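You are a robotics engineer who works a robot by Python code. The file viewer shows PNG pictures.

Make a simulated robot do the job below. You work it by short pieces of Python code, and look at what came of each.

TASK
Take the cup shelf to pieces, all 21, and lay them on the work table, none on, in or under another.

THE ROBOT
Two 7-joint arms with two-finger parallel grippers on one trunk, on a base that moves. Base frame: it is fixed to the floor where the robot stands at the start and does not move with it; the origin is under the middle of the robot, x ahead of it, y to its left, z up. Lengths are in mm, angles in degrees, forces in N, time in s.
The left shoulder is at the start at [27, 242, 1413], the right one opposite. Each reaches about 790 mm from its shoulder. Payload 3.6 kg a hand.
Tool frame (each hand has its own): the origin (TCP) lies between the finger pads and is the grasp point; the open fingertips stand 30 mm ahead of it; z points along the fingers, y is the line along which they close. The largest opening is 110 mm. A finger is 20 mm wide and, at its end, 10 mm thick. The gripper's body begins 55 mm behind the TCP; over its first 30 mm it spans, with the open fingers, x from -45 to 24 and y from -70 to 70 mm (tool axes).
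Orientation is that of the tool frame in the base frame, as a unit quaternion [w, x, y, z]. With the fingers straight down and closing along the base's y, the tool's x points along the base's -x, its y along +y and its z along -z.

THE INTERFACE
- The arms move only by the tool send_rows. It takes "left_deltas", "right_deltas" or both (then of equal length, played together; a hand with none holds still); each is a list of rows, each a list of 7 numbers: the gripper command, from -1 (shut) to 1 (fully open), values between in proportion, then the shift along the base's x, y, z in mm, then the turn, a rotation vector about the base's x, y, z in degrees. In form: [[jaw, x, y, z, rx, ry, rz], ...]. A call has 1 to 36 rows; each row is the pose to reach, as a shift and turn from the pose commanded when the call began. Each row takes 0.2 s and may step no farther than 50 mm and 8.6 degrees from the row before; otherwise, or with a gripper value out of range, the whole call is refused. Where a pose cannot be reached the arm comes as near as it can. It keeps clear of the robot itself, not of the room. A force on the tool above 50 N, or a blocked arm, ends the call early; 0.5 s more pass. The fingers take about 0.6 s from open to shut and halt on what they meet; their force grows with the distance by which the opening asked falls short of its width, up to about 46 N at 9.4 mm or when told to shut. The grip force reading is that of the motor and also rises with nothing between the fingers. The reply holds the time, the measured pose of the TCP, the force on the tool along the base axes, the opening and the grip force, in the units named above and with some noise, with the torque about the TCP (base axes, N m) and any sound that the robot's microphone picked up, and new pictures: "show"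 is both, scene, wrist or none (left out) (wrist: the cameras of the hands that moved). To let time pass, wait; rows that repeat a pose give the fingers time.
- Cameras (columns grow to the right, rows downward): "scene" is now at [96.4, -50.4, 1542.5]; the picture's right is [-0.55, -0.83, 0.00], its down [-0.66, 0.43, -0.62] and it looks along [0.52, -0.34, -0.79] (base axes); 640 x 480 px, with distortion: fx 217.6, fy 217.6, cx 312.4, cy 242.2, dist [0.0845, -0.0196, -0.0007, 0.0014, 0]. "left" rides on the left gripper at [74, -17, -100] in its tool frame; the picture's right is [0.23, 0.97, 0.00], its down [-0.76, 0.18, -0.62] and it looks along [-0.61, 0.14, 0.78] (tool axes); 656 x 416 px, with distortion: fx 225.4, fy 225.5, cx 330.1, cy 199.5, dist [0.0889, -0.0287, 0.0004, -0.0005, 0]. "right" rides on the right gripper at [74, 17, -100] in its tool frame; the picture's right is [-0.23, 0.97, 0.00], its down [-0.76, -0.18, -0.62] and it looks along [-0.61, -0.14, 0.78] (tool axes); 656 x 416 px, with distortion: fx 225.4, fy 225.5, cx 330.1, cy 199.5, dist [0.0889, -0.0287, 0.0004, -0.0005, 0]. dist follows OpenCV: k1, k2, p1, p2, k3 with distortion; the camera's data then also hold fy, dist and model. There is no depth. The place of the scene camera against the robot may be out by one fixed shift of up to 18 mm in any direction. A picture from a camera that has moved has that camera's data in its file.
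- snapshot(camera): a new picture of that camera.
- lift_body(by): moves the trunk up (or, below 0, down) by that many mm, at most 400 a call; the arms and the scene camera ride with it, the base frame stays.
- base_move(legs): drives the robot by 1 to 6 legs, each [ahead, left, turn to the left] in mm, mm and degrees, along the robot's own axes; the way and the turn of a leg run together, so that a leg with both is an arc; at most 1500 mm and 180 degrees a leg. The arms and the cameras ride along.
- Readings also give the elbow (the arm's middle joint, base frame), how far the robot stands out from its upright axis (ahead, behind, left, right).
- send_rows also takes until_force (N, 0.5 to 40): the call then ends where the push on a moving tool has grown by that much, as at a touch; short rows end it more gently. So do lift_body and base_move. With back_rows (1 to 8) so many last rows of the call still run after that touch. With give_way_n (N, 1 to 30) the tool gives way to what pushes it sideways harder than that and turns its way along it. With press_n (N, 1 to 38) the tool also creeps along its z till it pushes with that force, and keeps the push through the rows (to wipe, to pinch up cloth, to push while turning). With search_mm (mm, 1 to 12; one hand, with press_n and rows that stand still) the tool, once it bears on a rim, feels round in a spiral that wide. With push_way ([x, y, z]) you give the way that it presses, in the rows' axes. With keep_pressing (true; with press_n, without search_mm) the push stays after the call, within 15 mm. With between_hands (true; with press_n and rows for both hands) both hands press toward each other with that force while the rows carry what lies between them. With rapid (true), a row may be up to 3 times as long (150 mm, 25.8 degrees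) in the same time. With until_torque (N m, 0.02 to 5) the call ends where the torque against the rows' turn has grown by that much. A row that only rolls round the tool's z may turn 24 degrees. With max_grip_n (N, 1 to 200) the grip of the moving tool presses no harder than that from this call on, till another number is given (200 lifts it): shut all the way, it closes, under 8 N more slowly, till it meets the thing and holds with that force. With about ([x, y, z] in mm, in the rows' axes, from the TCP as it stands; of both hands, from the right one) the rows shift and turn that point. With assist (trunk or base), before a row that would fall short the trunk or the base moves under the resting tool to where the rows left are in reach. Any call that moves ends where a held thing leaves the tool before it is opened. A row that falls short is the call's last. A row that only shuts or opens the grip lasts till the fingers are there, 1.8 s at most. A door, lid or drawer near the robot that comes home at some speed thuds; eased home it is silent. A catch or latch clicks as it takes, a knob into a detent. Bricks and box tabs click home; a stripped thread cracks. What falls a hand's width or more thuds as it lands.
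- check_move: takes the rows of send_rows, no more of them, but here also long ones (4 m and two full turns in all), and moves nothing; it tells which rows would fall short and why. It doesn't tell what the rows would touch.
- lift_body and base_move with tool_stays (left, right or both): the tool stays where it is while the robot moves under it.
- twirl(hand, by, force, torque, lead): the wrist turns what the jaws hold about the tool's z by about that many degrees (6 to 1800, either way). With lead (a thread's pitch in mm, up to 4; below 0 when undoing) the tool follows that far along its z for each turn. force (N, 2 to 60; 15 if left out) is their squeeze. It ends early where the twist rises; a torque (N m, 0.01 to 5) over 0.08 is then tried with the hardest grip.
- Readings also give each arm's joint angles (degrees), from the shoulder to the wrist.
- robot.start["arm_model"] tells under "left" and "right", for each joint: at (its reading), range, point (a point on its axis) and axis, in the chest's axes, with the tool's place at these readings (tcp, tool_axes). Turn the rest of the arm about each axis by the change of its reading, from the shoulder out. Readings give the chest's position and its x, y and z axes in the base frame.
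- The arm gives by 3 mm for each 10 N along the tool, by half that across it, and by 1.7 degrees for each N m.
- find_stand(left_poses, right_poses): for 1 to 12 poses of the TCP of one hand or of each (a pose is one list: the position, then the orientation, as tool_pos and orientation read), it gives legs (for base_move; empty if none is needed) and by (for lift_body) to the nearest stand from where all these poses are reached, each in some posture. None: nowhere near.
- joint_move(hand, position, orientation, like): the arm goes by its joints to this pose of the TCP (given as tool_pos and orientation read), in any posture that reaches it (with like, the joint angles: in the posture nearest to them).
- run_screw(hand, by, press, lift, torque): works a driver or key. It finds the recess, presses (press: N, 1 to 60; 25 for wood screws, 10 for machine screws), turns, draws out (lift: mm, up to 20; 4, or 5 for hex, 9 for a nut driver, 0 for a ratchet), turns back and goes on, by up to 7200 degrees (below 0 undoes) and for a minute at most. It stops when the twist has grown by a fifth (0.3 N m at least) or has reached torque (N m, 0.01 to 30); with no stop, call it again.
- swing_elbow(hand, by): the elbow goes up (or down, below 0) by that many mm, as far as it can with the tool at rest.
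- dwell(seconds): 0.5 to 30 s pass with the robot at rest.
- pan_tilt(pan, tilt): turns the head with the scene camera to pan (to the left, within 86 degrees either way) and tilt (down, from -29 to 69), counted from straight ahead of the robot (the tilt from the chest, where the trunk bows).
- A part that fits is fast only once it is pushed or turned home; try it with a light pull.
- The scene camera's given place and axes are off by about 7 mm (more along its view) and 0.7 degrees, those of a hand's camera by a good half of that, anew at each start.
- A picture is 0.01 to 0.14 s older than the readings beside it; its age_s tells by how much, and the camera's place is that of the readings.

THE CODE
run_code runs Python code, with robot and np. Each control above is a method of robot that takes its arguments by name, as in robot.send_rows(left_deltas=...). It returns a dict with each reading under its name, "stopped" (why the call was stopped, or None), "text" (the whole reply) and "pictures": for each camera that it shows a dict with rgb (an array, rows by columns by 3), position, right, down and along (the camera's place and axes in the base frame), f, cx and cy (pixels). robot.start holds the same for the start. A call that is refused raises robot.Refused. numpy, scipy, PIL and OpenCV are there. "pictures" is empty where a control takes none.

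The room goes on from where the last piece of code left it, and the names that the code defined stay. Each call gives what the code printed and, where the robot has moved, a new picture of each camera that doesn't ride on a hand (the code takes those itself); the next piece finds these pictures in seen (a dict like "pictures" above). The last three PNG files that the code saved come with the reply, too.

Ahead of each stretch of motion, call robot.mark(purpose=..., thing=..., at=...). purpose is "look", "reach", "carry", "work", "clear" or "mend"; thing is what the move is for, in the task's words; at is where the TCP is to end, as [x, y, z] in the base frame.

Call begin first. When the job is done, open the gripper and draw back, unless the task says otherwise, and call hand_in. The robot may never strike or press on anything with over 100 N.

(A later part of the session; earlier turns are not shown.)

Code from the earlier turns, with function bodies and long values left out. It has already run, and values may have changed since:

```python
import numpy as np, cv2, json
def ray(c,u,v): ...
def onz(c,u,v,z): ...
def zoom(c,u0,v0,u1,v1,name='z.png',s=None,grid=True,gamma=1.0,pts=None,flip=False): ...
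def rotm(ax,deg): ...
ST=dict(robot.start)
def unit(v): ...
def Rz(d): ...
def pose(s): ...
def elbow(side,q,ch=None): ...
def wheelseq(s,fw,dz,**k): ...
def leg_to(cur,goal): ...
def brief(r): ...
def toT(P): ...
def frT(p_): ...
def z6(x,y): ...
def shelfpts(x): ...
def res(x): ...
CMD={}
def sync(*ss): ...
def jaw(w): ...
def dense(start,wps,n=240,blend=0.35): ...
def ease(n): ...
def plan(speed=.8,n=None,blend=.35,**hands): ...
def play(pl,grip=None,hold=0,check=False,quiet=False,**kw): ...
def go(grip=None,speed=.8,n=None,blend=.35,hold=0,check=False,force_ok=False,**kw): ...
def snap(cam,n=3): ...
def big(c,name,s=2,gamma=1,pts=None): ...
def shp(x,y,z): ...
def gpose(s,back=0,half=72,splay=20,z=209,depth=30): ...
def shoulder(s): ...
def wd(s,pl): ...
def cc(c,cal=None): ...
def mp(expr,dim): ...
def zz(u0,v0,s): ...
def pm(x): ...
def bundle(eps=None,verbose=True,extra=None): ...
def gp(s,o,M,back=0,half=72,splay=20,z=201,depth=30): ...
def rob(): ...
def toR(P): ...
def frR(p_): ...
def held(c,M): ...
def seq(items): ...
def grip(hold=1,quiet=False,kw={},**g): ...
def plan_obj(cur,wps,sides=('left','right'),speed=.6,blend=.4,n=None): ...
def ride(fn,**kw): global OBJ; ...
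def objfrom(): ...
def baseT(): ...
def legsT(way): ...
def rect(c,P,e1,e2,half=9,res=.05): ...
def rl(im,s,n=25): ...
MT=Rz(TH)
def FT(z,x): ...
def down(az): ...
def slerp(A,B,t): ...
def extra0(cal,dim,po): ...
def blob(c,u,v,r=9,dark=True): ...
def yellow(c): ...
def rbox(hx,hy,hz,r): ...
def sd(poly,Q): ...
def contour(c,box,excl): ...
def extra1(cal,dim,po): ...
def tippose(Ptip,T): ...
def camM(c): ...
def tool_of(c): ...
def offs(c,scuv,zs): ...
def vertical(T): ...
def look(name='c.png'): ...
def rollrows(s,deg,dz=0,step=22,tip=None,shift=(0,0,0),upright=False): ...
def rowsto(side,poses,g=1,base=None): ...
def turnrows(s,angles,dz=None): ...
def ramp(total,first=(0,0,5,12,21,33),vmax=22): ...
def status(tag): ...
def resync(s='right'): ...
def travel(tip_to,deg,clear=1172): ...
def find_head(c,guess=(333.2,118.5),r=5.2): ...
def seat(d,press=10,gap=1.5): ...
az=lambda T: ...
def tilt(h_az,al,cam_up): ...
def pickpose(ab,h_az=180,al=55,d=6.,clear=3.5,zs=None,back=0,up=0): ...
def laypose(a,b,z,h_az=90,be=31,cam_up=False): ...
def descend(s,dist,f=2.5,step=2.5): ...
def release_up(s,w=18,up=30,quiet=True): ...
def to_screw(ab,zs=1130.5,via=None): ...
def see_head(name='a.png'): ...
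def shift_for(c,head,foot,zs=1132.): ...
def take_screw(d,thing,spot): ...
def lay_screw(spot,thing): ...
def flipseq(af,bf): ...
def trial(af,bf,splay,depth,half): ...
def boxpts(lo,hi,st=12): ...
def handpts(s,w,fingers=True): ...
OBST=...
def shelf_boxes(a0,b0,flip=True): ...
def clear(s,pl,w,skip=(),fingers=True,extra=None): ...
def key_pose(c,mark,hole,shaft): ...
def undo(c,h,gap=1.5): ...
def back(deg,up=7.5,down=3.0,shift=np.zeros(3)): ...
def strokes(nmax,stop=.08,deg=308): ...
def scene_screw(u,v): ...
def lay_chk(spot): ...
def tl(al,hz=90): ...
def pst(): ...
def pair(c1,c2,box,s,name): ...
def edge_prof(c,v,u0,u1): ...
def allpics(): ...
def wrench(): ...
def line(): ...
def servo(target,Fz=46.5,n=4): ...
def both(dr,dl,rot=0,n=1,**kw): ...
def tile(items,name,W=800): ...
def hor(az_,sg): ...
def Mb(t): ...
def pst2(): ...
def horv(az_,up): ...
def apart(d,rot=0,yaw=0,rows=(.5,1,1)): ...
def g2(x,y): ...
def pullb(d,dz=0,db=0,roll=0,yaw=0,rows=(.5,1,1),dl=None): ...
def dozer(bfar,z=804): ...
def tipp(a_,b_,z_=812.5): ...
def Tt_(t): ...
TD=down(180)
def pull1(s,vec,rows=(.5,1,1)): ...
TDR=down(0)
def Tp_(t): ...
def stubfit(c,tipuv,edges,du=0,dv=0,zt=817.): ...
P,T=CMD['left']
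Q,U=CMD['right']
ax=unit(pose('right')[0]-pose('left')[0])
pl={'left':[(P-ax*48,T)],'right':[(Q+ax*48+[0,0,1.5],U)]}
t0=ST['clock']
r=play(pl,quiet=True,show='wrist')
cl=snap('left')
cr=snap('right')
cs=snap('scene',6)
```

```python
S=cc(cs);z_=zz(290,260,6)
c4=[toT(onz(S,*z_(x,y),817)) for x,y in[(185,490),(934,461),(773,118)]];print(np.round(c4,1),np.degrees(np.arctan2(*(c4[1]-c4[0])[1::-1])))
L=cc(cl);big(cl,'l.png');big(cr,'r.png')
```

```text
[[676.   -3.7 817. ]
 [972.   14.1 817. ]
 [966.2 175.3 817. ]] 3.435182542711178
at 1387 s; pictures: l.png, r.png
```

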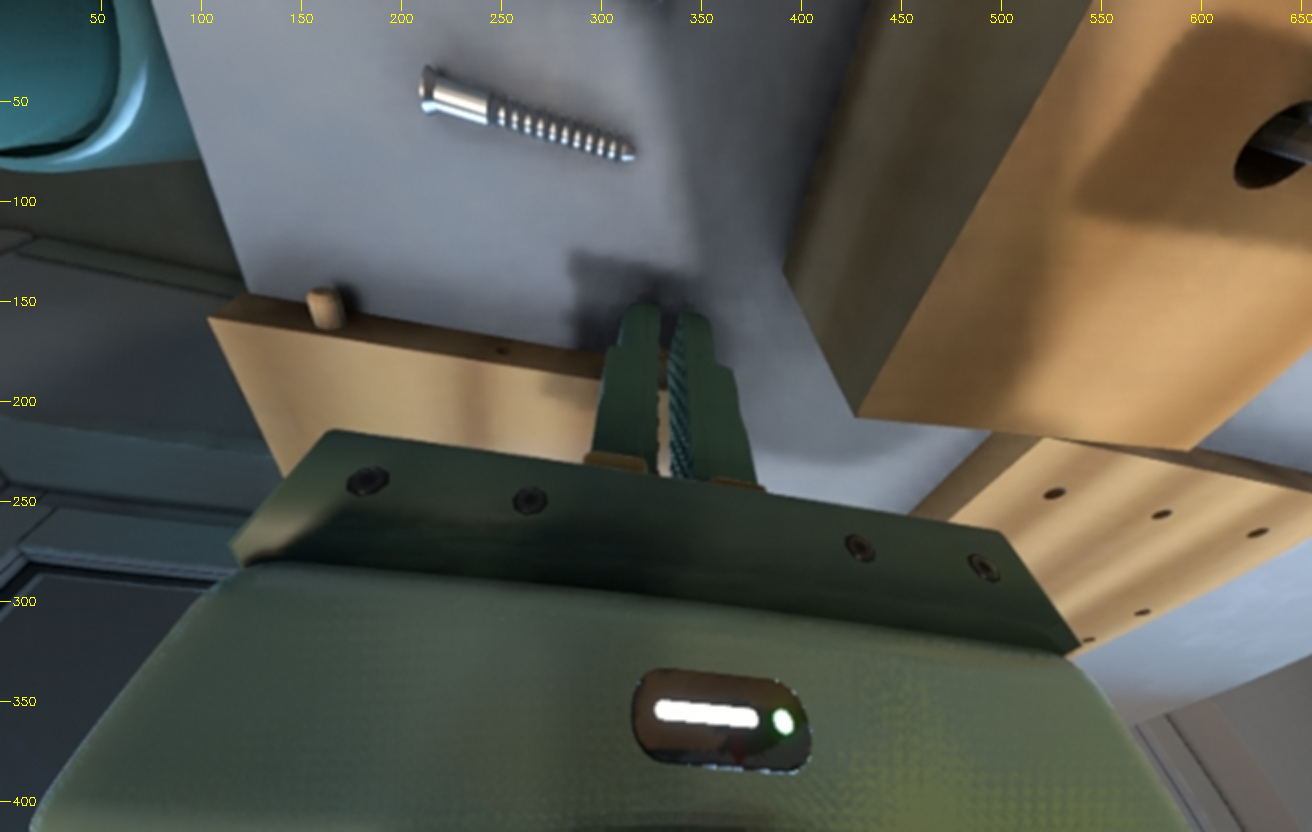

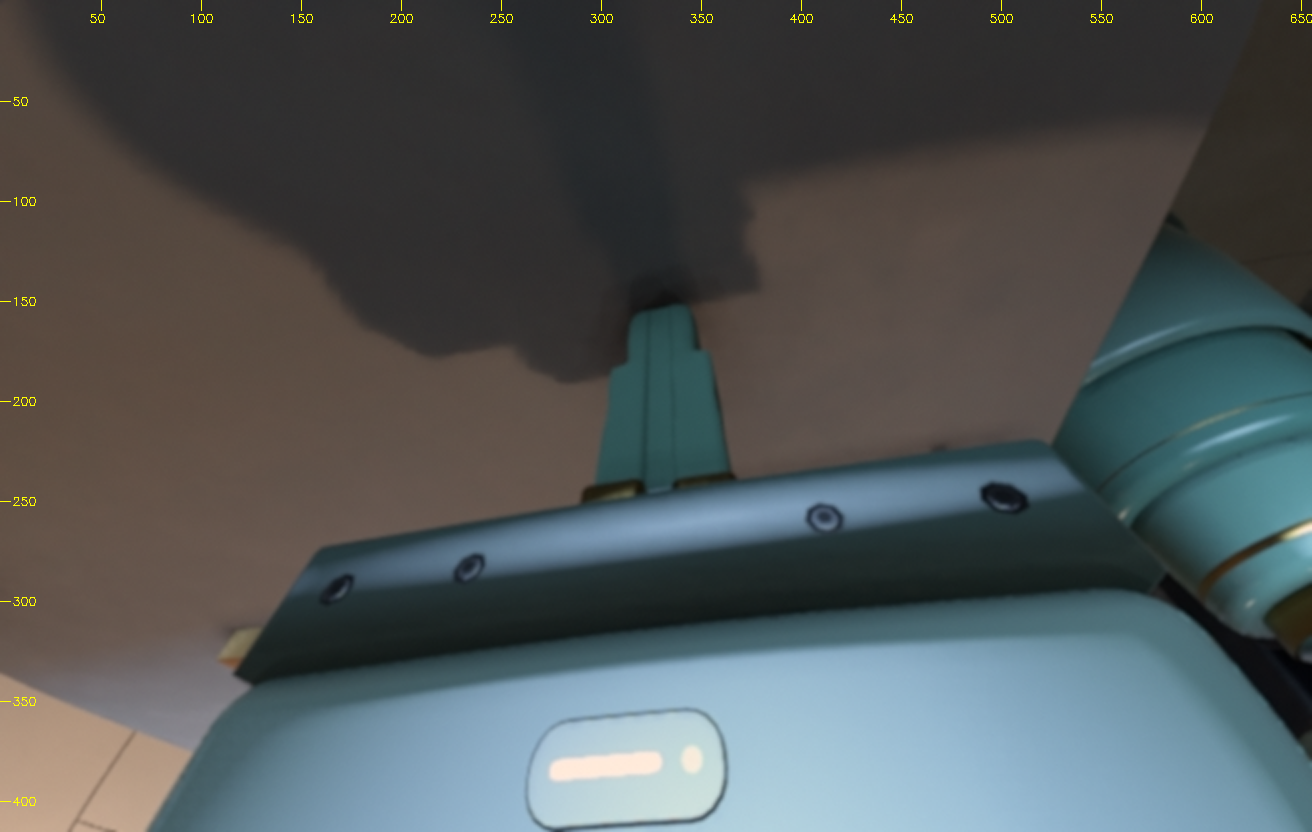

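```python
yawB=3.4;ax=Rz(yawB)@MT[:,0];TDy=Rz(yawB)@TD;TDRy=Rz(yawB)@TDR
robot.mark(purpose='reach',thing='upper board',at=frT([982,150.5,834]).tolist())
P,T=CMD['left'];Q,U=CMD['right']
Pl=frT([661.5,132.6,834.]);Qr=frT([986,150.5,834.8])
pl={'left':[(P+(Pl-P)*t,TDy) for t in(0,0,0,.3,.7,1)],'right':[(Q+(Qr-Q)*t,TDRy) for t in(.06,.28,.6,.86,.98,1)]}
r=play(pl,grip={'left':[jaw(18)],'right':[jaw(20)]},quiet=True);print(r['stopped']);pst2()
cl=snap('left',5);cr=snap('right',5);zoom(cl,280,130,390,230,'l.png',s=7,gamma=.7);zoom(cr,280,130,390,230,'r.png',s=7,gamma=.7)
```

```text
None
L [661.3 133.5 831.2] cmd [661.5 132.6 834. ] dR [ 0.1  0.  -0. ] F [ 0.7 -0.4  0.8] M [ 0.02  0.01 -0.03] w 18.1
R [988.  151.8 834.4] cmd [986.  150.5 834.8] dR [-0.   0.2 -0.1] F [-0.1 -0.   0.5] M [ 0.   -0.04  0.01] w 20.1
at 1389 s; pictures: scene, l.png, r.png
```

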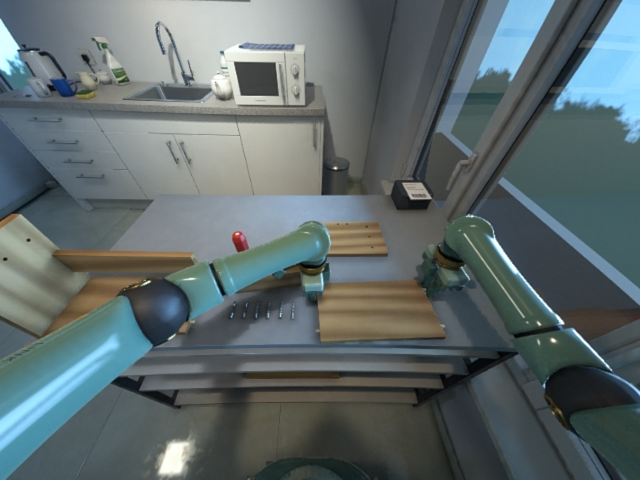

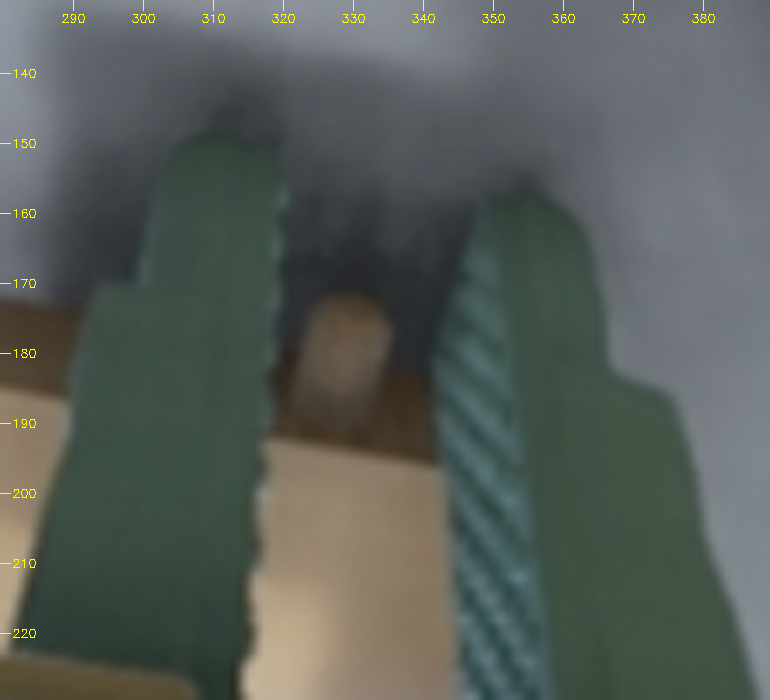

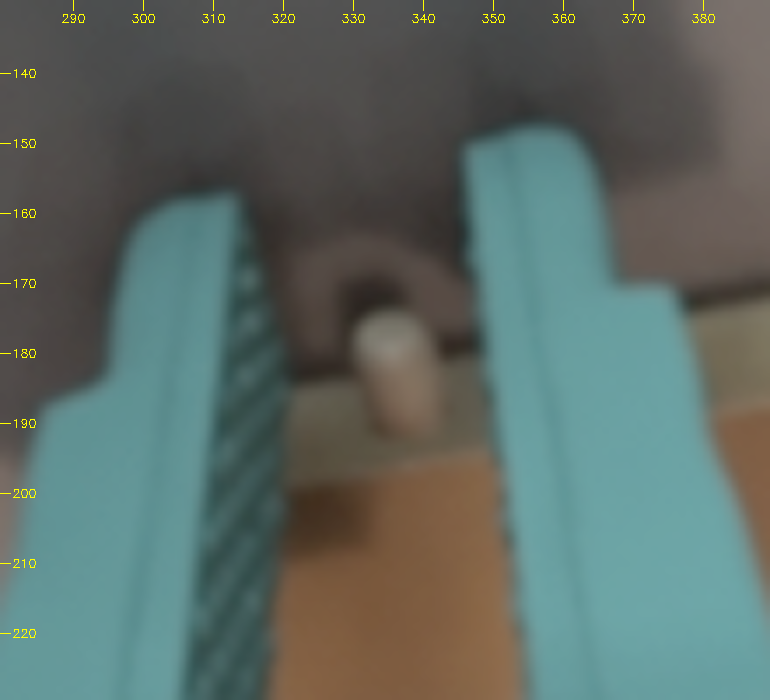

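```python
P,T=CMD['left'];Q,U=CMD['right']
P1=P+ax*2.2-MT[:,1]*1.0;Q1=Q-ax*5.5-MT[:,1]*2.0-[0,0,1.5]
r=play({'left':[(P1,T),(P1,T)],'right':[(Q1,U),(Q1,U)]},quiet=True);pst2()
r=grip(left=-1,right=-1,quiet=True);print(r['stopped'],ST['left_grasp_force'],ST['right_grasp_force']);pst2()
cl=snap('left');cr=snap('right');zoom(cl,280,130,390,230,'l.png',s=7,gamma=.7);zoom(cr,280,130,390,230,'r.png',s=7,gamma=.7)
```

```text
L [663.4 132.1 833. ] cmd [663.7 131.7 834. ] dR [ 0.1  0.  -0. ] F [-0.3 -0.3  0. ] M [ 0.02  0.01 -0.01] w 18.1
R [983.5 148.  832.9] cmd [980.5 148.2 833.3] dR [-0.   0.2 -0.1] F [-0.1 -0.5  0.1] M [-0.    0.01  0.  ] w 20.1
None 46.2 46.5
L [663.4 131.6 833.1] cmd [663.7 131.7 834. ] dR [-0.   0.1 -0. ] F [-0.9 -1.  -0.6] M [-0.13  0.03 -0.06] w 6.0
R [983.1 147.9 833.2] cmd [980.5 148.2 833.3] dR [-0.   0.1 -0.2] F [1.9 0.9 0.4] M [ 0.03  0.04 -0.05] w 5.9
at 1391 s; pictures: scene, l.png, r.png
```

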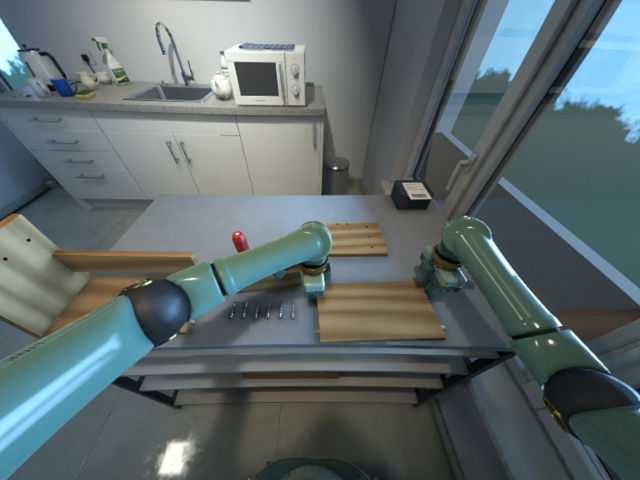

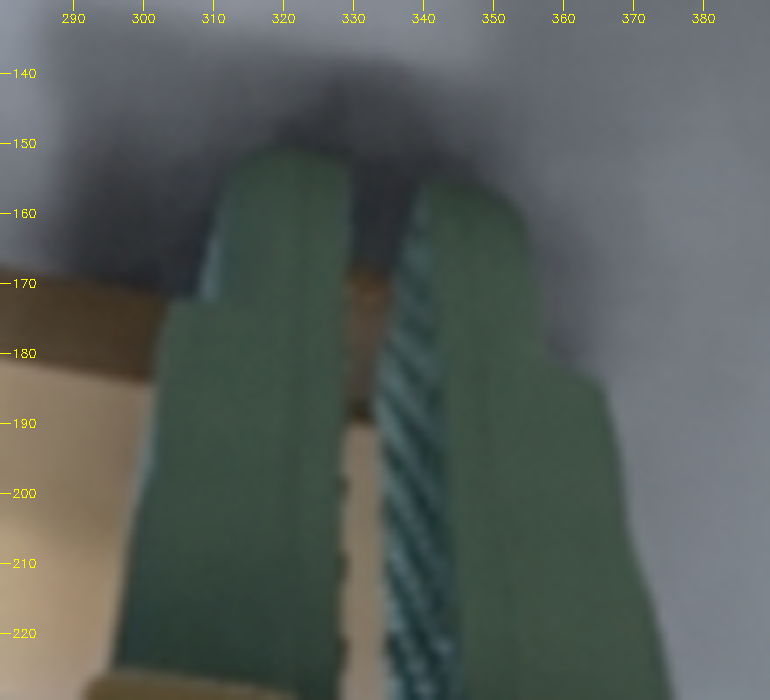

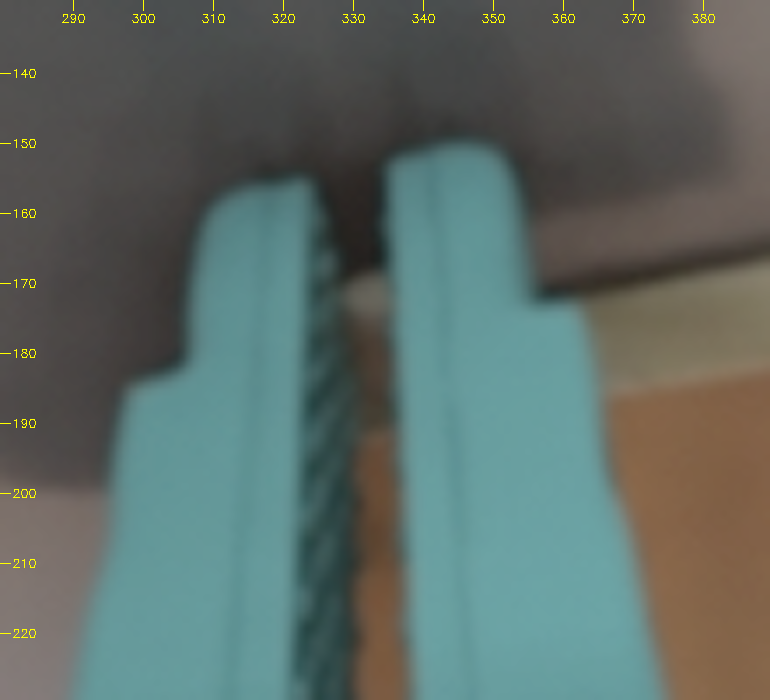

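```python
P,T=CMD['left'];Q,U=CMD['right']
mid0=toT((P+Q)/2);half=np.linalg.norm(Q-P)/2;y0=np.degrees(np.arctan2(*(toT(Q)-toT(P))[1::-1]));print(mid0,half,y0)
def liftpose(t):
    phi=np.radians(90*t);h=129*np.sin(phi)+8*np.cos(phi)-8;ext=129*np.cos(phi)-8*np.sin(phi)
    s=min(1,t/.66);s=s*s*(3-2*s)
    e0=mid0[1]-129;eb=e0+(70-e0)*min(1,(t/.66))**1.6 if t<.66 else 70
    m=np.array([mid0[0]+(889-mid0[0])*s,eb+ext,mid0[2]+h+.8*t]);yw=y0*(1-s)
    d=np.array([np.cos(np.radians(yw)),np.sin(np.radians(yw)),0])*half
    return (frT(m-d),Rz(yawB*(1-s))@TD),(frT(m+d),Rz(yawB*(1-s))@TDR)
f=ease(12)[0];LP=[liftpose(t) for t in f]
pl={'left':[x[0] for x in LP],'right':[x[1] for x in LP]}
print([toT(p).round().tolist() for p,_ in pl['left']]);print(wd('left',pl['left']),play(pl,check=True),clear('left',pl['left'],8,skip=('B1','table')))
```

```text
[822.1  139.95 833.65] 158.6203809659478 2.9711147239945865
[[664.0, 132.0, 838.0], [667.0, 132.0, 851.0], [677.0, 133.0, 871.0], [691.0, 134.0, 890.0], [707.0, 134.0, 908.0], [720.0, 133.0, 923.0], [729.0, 131.0, 936.0], [730.0, 120.0, 945.0], [730.0, 100.0, 952.0], [730.0, 80.0, 955.0], [730.0, 66.0, 956.0], [730.0, 62.0, 955.0]]
[534. 531. 531. 534. 538. 541. 542. 532. 515. 499. 489. 486.] every row is in reach {'block': (19, 0), 'key': (24, 0), 'screws': (38, 0)}
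at 1391 s; pictures: scene
```

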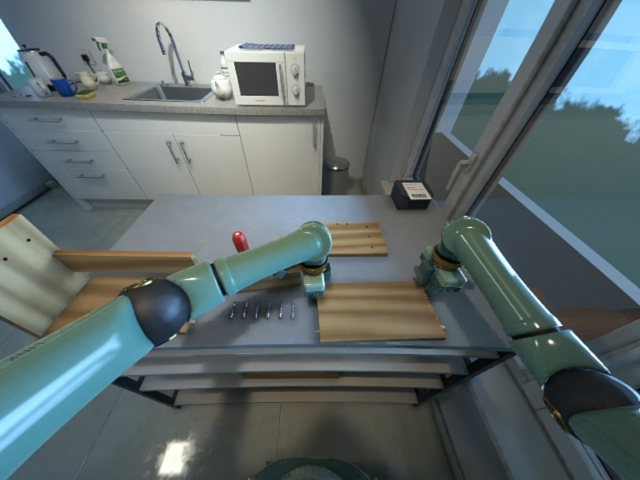

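```python
half-=.5
LP=[liftpose(t) for t in f];pl={'left':[x[0] for x in LP],'right':[x[1] for x in LP]}
robot.mark(purpose='carry',thing='upper board',at=frT([730,62,955]).tolist())
r=play(pl);pst2()
cl=snap('left');cr=snap('right');cs=snap('scene');big(cl,'l.png');big(cr,'r.png');big(cs,'s.png')
```

```text
t=1393.4 stopped=None
L p=[1078.4, -855.2, 954.8] F=[0.4, 1.6, -3.5] M=[0.12, 0.0, -0.01] w=6.0 g=46.6 q=[75, -1, -77, 83, 110, -125, 34]
R p=[1384.2, -939.2, 953.4] F=[-0.1, -0.1, -2.6] M=[0.11, 0.04, 0.14] w=5.9 g=46.5 q=[36, 58, -24, 108, 115, -135, -11]
left joints allow a turn about the tool's z of: [220.0, -190.0]
right joints allow a turn about the tool's z of: [190.0, -170.0]
stops so far: 4, the hardest at 78 N
L [730.9  63.2 954.8] cmd [730.9  62.  955.4] dR [0.4 0.4 0.2] F [-0.   1.6 -3.5] M [ 0.12  0.03 -0.01] w 6.0
R [1048.    63.4  953.4] cmd [1047.1   62.   955.4] dR [ 0.2 -0.1 -0.1] F [-0.1 -0.1 -2.6] M [0.1  0.07 0.14] w 5.9
at 1393 s; pictures: scene, l.png, r.png, s.png
```

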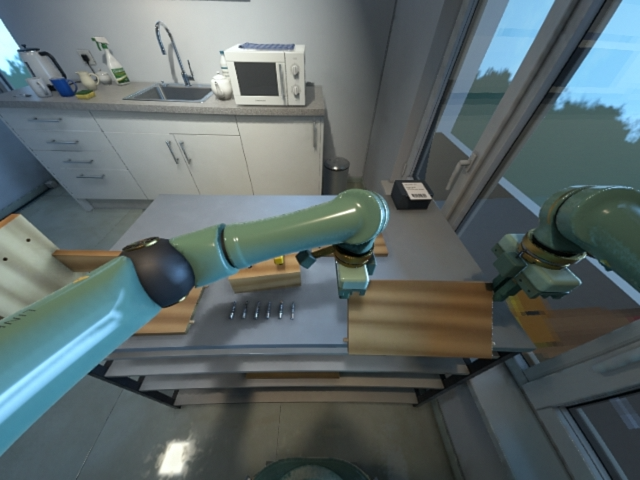

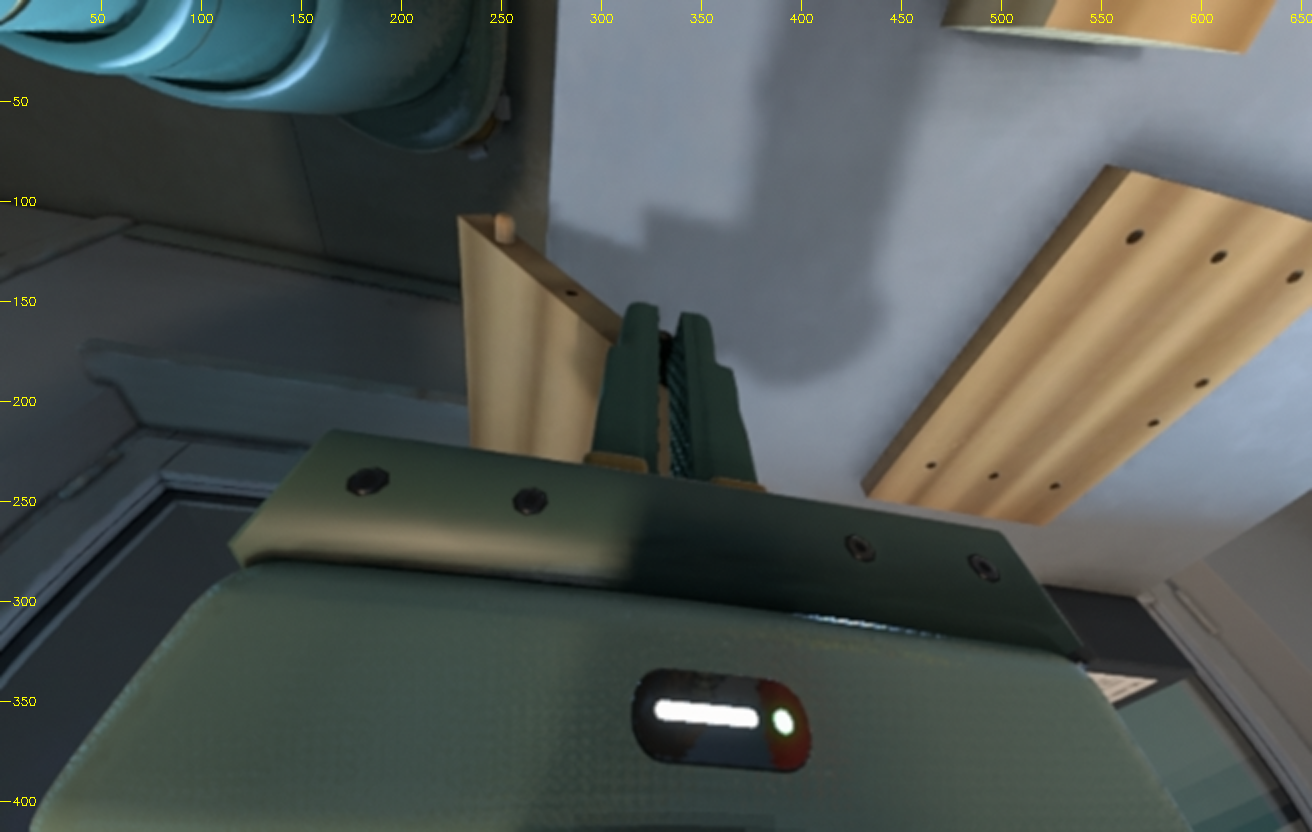

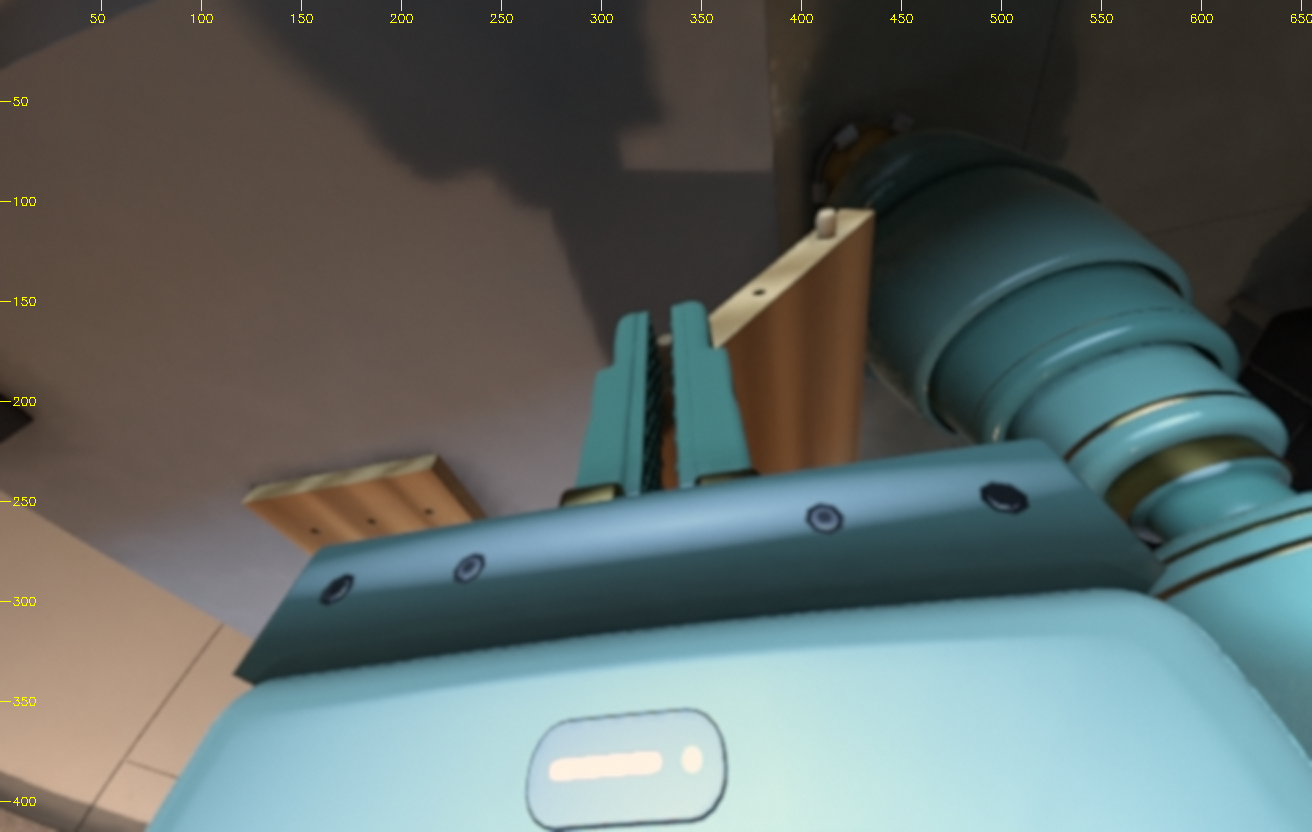

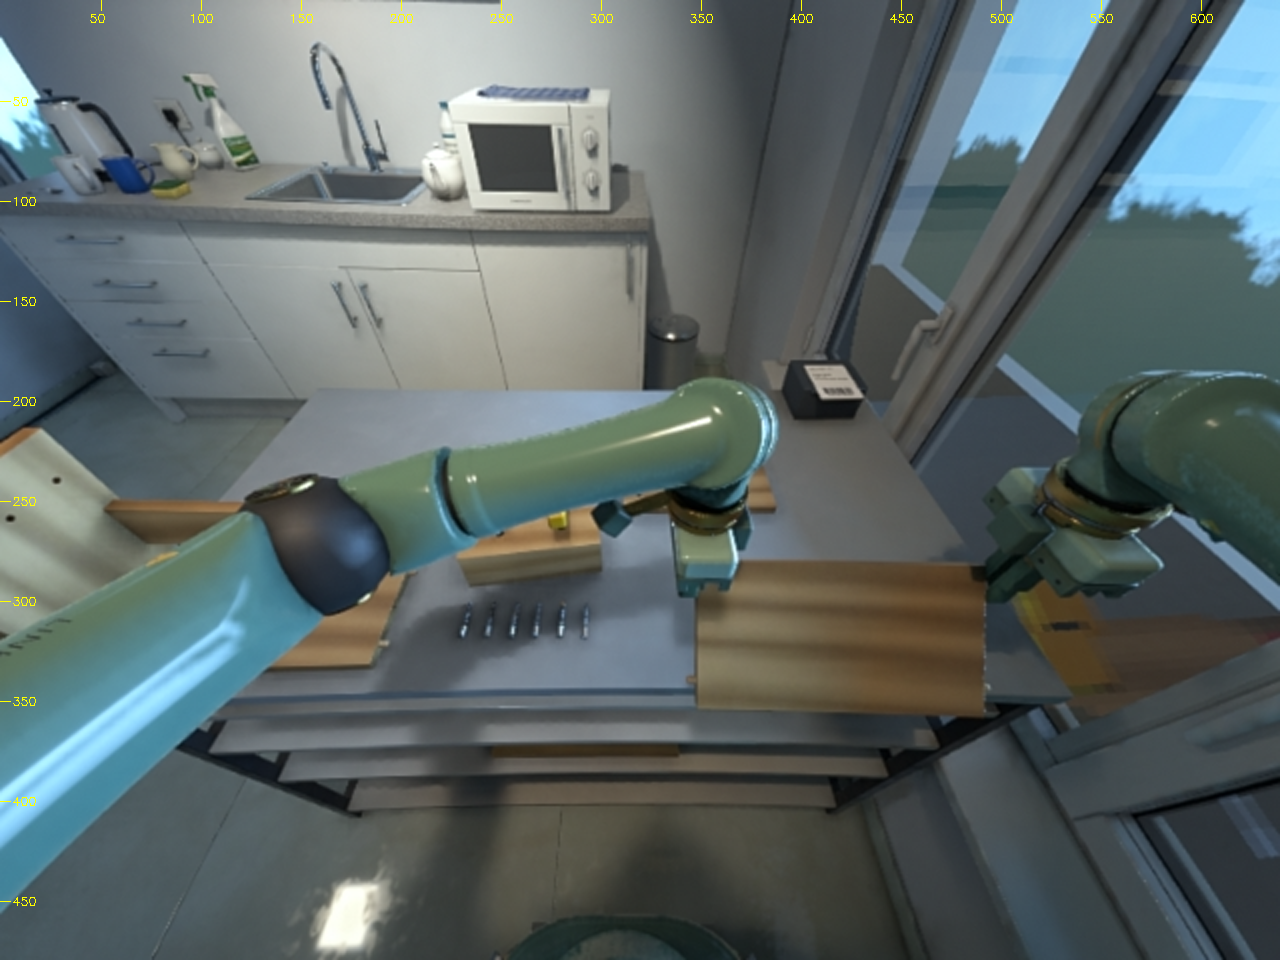

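```python
L=cc(cl);Rr=cc(cr)
n_=MT[:,0]
def ona(C,u,v,a):
    o,d=ray(C,u,v);o=toT(o);d=d@MT;return o+d*(a-o[0])/d[0]
aL=toT(pose('left')[0])[0]+10.3;aR=toT(pose('right')[0])[0]-10.3
print('L',[ona(L,*g2(x,y),aL-2.6).round(1) for x,y in[(572,293),(506,237),(458,216)]])
print('R',[ona(Rr,g2(x,y)[0]+2.9,g2(x,y)[1]+2.4,aR).round(1) for x,y in[(759,292),(826,231),(874,211)]])
zoom(cl,280,130,390,230,'l.png',s=7,gamma=.6);zoom(cr,280,130,390,230,'r.png',s=7,gamma=.6)
```

```text
L [array([738.6,  28.7, 891.9]), array([738.6,  -6. , 852.6]), array([738.6, -29.4, 841.8])]
R [array([1037.7,   27.8,  890.2]), array([1037.7,   -8.7,  847.8]), array([1037.7,  -31.9,  838.6])]
at 1393 s; pictures: l.png, r.png
```

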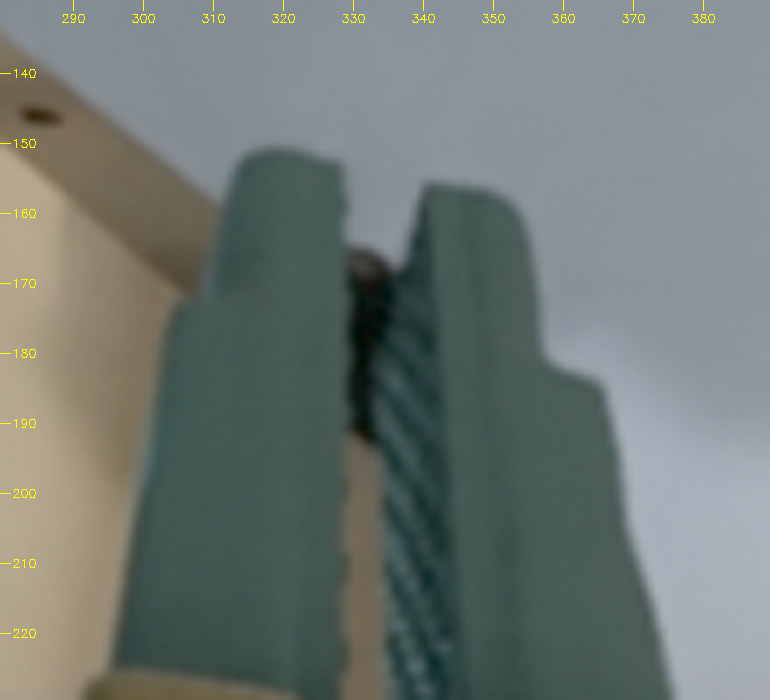

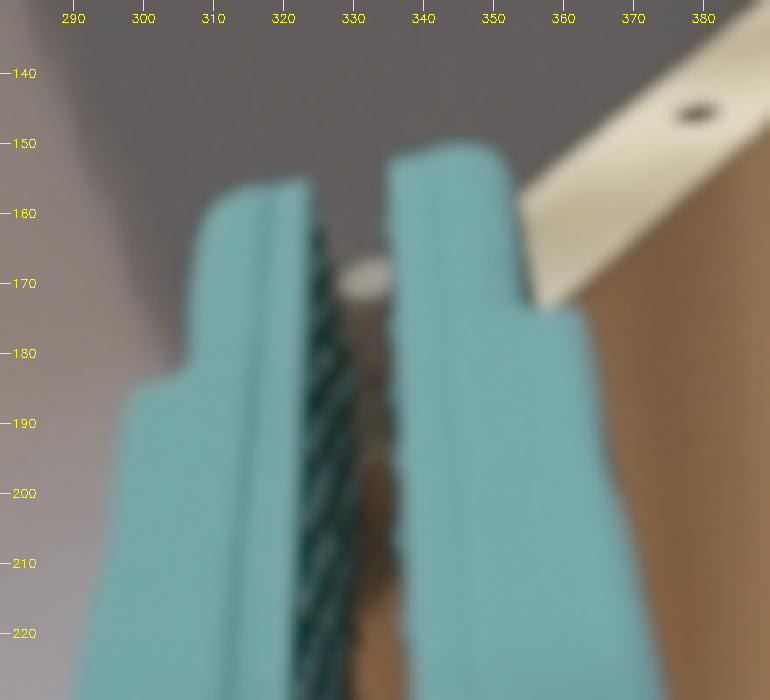

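```python
P,T=CMD['left'];Q,U=CMD['right']
aLc=toT(P)[0];aRc=toT(Q)[0];offz=955.4-954.1;offb=62-63.3
keys=[(63,928.5,0),(78,927,2.5),(106,922,7),(121,920,12),(112,923,18),(92,927.5,25),(71,929.5,30),(62,929.5,32)]
def hp(a,T0,b,z,th):
    Tn=rotm(MT[:,0],th)@T0
    return frT([a,b+offb,z+offz])-25.6*Tn[:,2],Tn
print(toT(hp(aLc,T,*keys[0])[0]).round(1),(hp(aLc,T,*keys[-1])[1][:,2]@MT).round(2))
pl={'left':[hp(aLc,T,*k) for k in keys[1:]],'right':[hp(aRc,U,*k) for k in keys[1:]]}
t=play(pl,check=True);print(t,wd('left',pl['left']),wd('right',pl['right']))
if 'short' not in t:
    robot.mark(purpose='carry',thing='upper board',at=pl['left'][-1][0].tolist())
    r=play(pl);pst2()
    cl=snap('left');cr=snap('right');cs=snap('scene');big(cl,'l.png');big(cr,'r.png');big(cs,'s.png')
```

```text
[730.9  61.7 955.4] [-0.    0.53 -0.85]
every row is in reach [490. 499. 497. 475. 444. 421. 412.] [406. 417. 415. 387. 349. 319. 307.]
t=1395.1 stopped=None
L p=[1074.0, -870.1, 953.9] F=[-0.7, 1.0, 3.8] M=[0.08, -0.04, -0.07] w=6.0 g=46.3 q=[72, 1, -87, 105, 80, -130, 53]
R p=[1380.1, -955.0, 954.3] F=[-0.3, 0.4, 1.1] M=[0.15, 0.08, -0.01] w=5.9 g=46.3 q=[-1, 46, 12, 130, 75, -104, -37]
left joints allow a turn about the tool's z of: [220.0, -150.0]
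right joints allow a turn about the tool's z of: [240.0, -240.0]
stops so far: 4, the hardest at 78 N
L [730.6  47.6 953.9] cmd [730.9  47.1 952.5] dR [ 0.4 -0.3  0.1] F [-0.9  0.8  3.8] M [ 0.09 -0.02 -0.07] w 6.0
R [1048.2   47.1  954.3] cmd [1047.1   47.1  952.5] dR [ 0.3  0.5 -0.1] F [-0.4  0.3  1.1] M [ 0.12  0.12 -0.01] w 5.9
at 1395 s; pictures: scene, l.png, r.png, s.png
```

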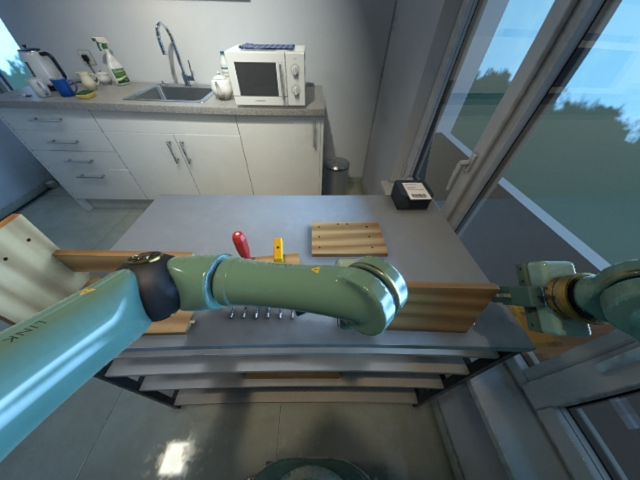

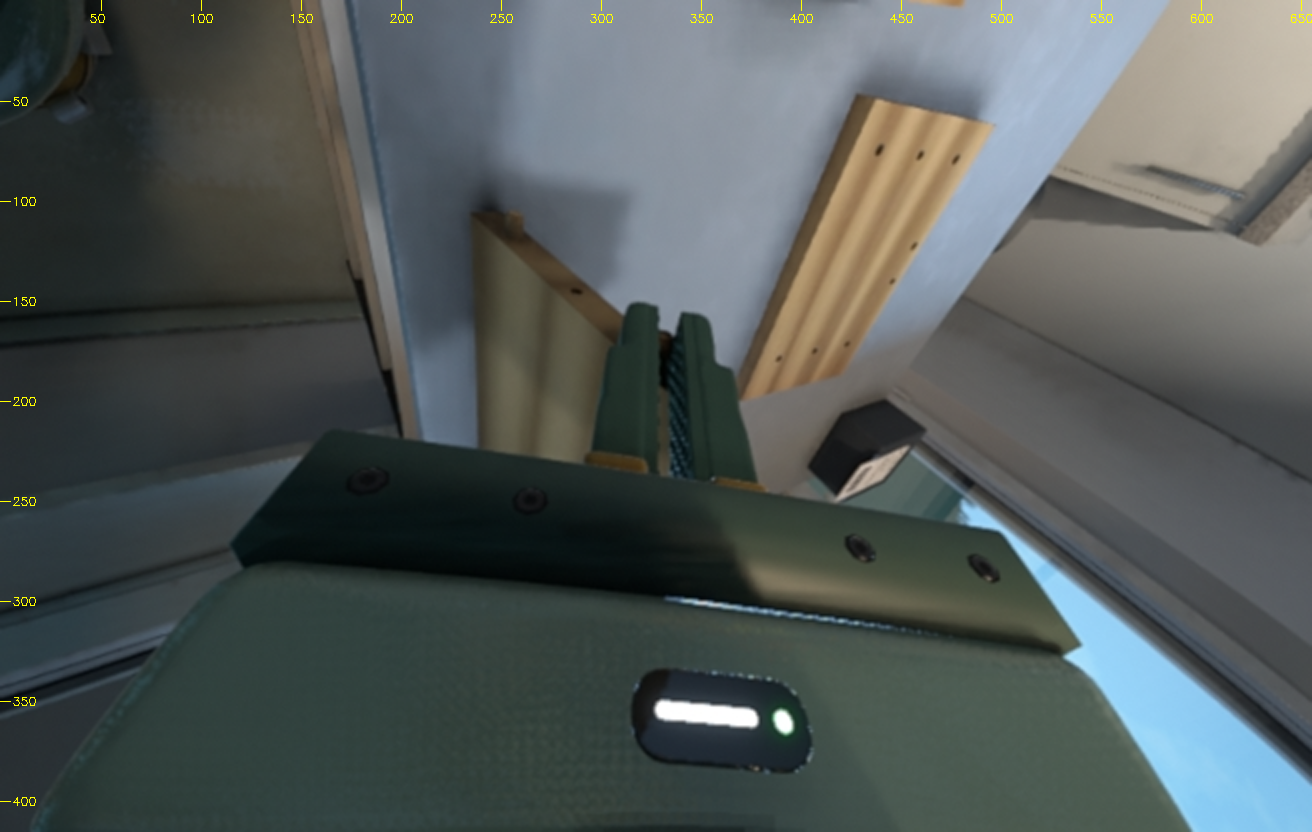

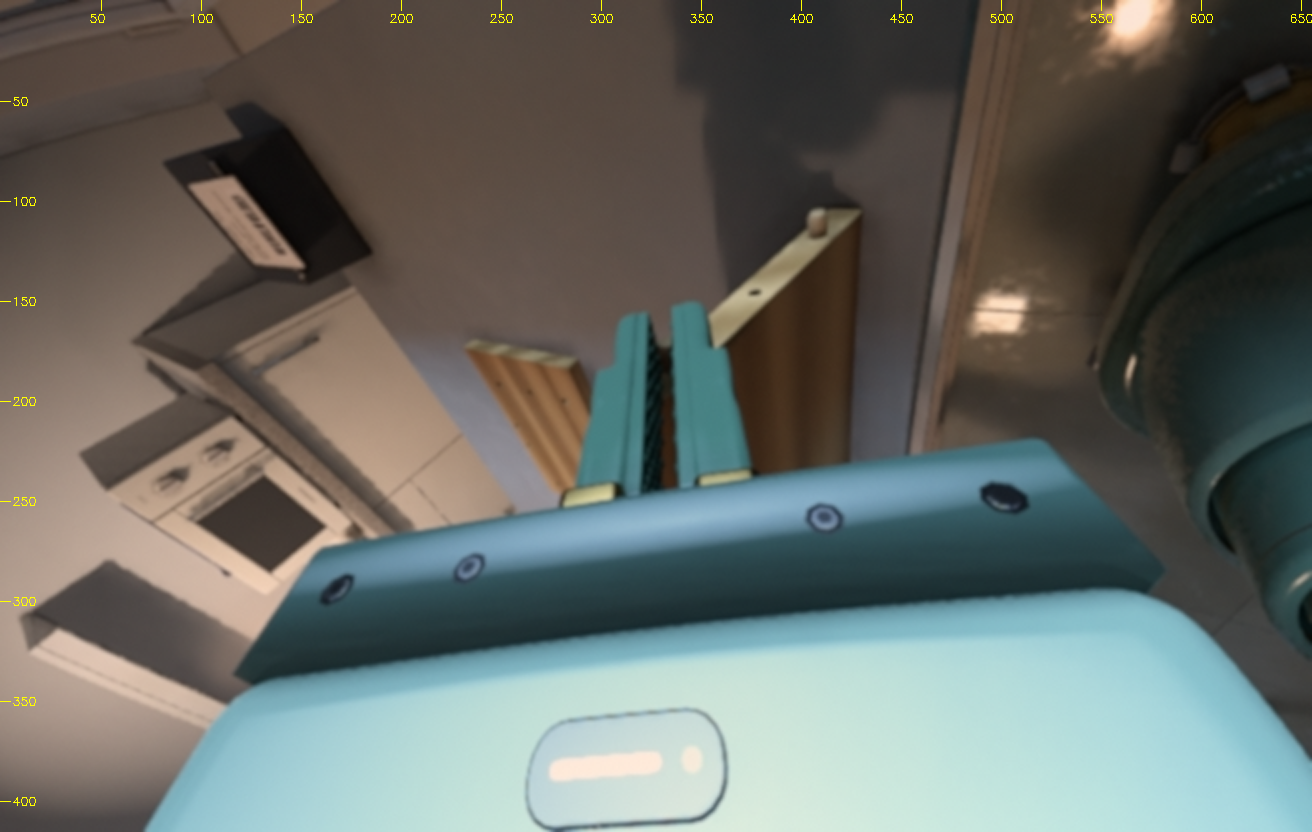

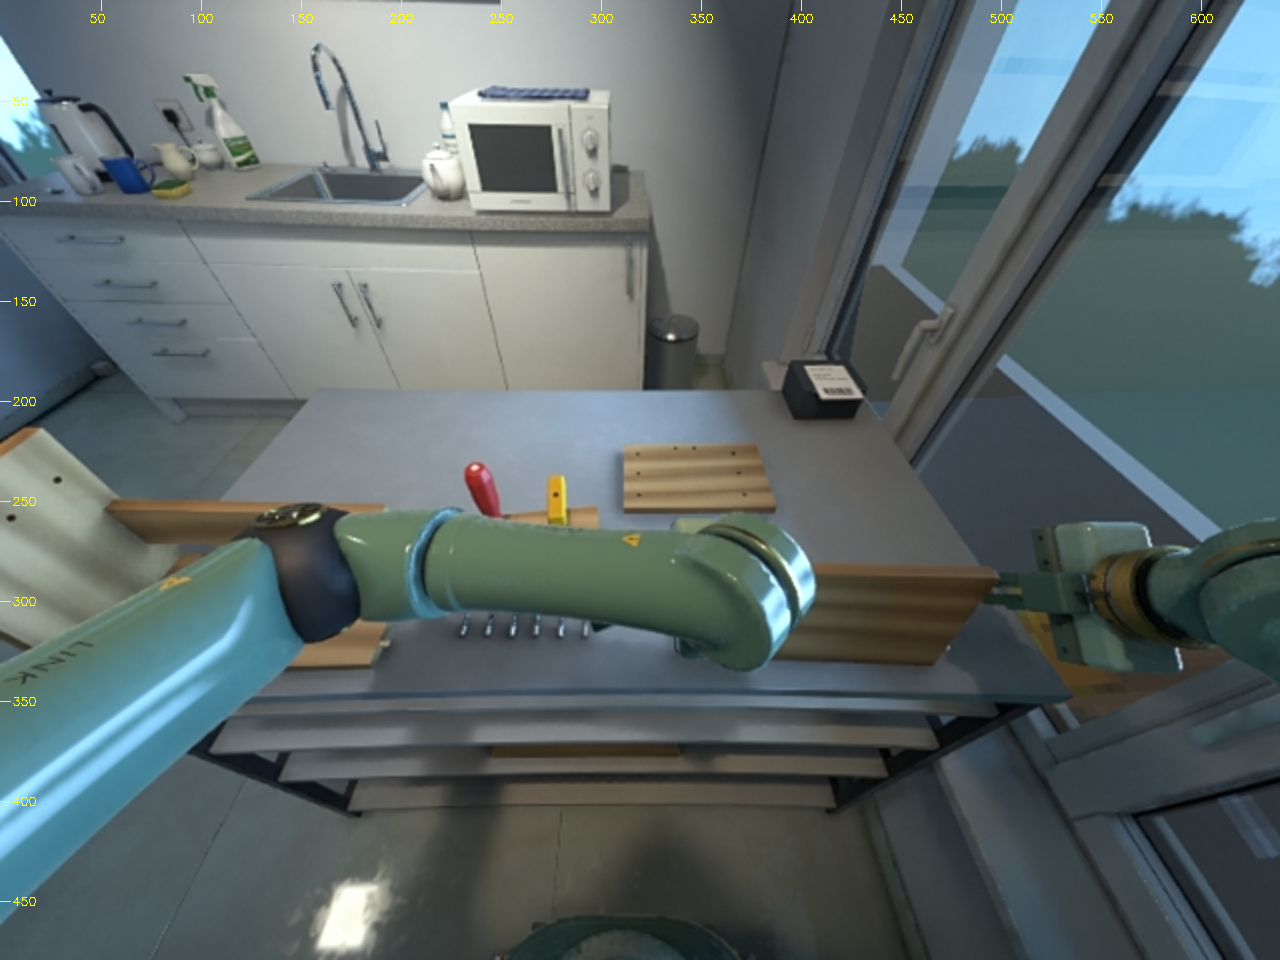

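```python
L=cc(cl);Rr=cc(cr)
aL=toT(pose('left')[0])[0]+10.3;aR=toT(pose('right')[0])[0]-10.3
print('L',[ona(L,*g2(x,y),aL-2.6).round(1) for x,y in[(576,291),(515,233),(472,213)]])
print('R',[ona(Rr,g2(x,y)[0]+2.9,g2(x,y)[1]+2.4,aR).round(1) for x,y in[(755,292),(816,230),(861,210)]])
for s in('left','right'):
    P,T=pose(s);print(toT(P+25*T[:,2]).round(1))
zoom(cl,280,130,390,230,'l.png',s=7,gamma=.6);zoom(cr,280,130,390,230,'r.png',s=7,gamma=.6)
print(toT(ST['right_elbow']).round(),ST['stands out'])
```

```text
L [array([738.3,  55.3, 881.3]), array([738.3,  49.7, 827.5]), array([738.3,  37.1, 806.5])]
R [array([1037.9,   50.1,  882.1]), array([1037.9,   44.4,  827.4]), array([1037.9,   30.9,  807.6])]
[730.7  61.  932.8]
[1048.1   60.4  933.2]
[1131. -309. 1002.] [444.0, 319.0, 297.0, 547.0]
at 1395 s; pictures: l.png, r.png
```

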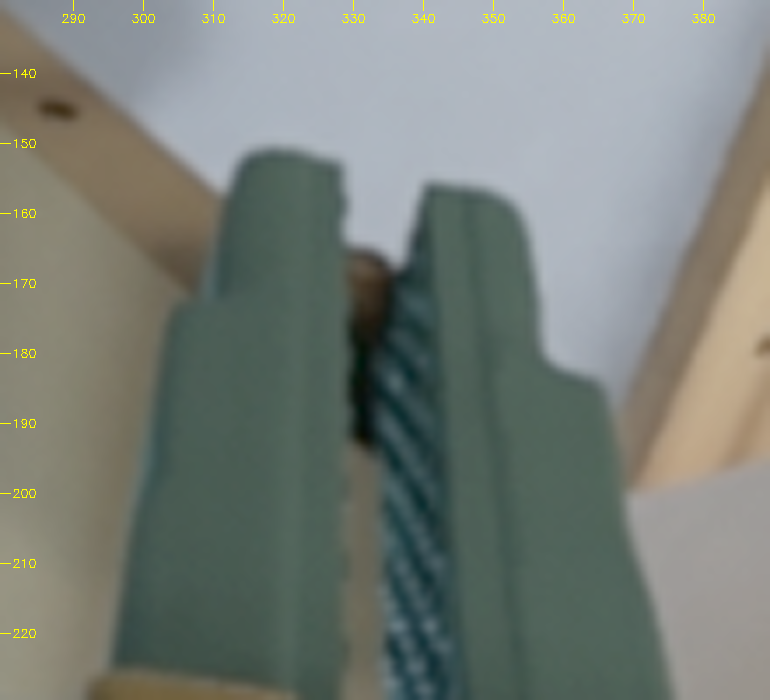

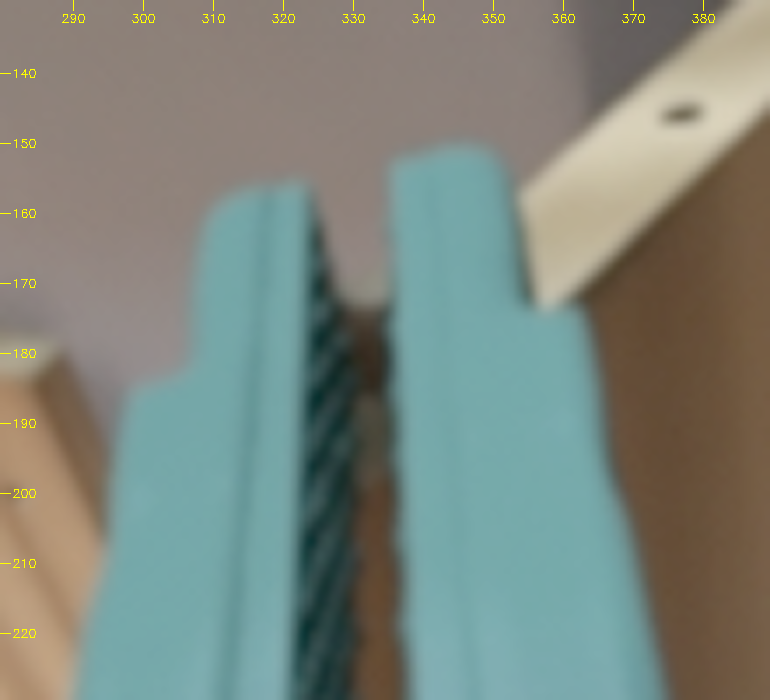

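```python
P,T=CMD['left'];Q,U=CMD['right']
TDR=down(0);TD=down(180)
pr=plan(right=[(Q+MT[:,0]*7+[0,0,8],U),(frT([1050,42,1000]),rotm(MT[:,0],18)@TDR),(frT([1000,44,1008]),rotm(MT[:,0],4)@TDR),(frT([952,45,1003]),TDR),(frT([950,45,975]),TDR)],speed=.8)['right']
pr=[(Q,U)]+pr;n=len(pr)
Lend=hp(aLc,TD,46,930.3,37)
pl={'right':pr,'left':[(P+(Lend[0]-P)*t,slerp(T,Lend[1],t)) for t in ([0,0,0]+list(ease(5)[0])+[1]*20)[:n]]}
OBST['B1']=([741,37,801],[1039,69,961])
print(n,play(pl,check=True),clear('right',pr[2:-3],36),[toT(p).round().tolist() for p,_ in pr])
```

```text
10 every row is in reach {'B1': (2, 1)} [[1047.0, 47.0, 953.0], [1053.0, 47.0, 959.0], [1053.0, 46.0, 973.0], [1051.0, 43.0, 990.0], [1040.0, 43.0, 1001.0], [1019.0, 43.0, 1005.0], [994.0, 44.0, 1007.0], [960.0, 45.0, 1004.0], [951.0, 45.0, 984.0], [950.0, 45.0, 975.0]]
at 1395 s; pictures: scene
```

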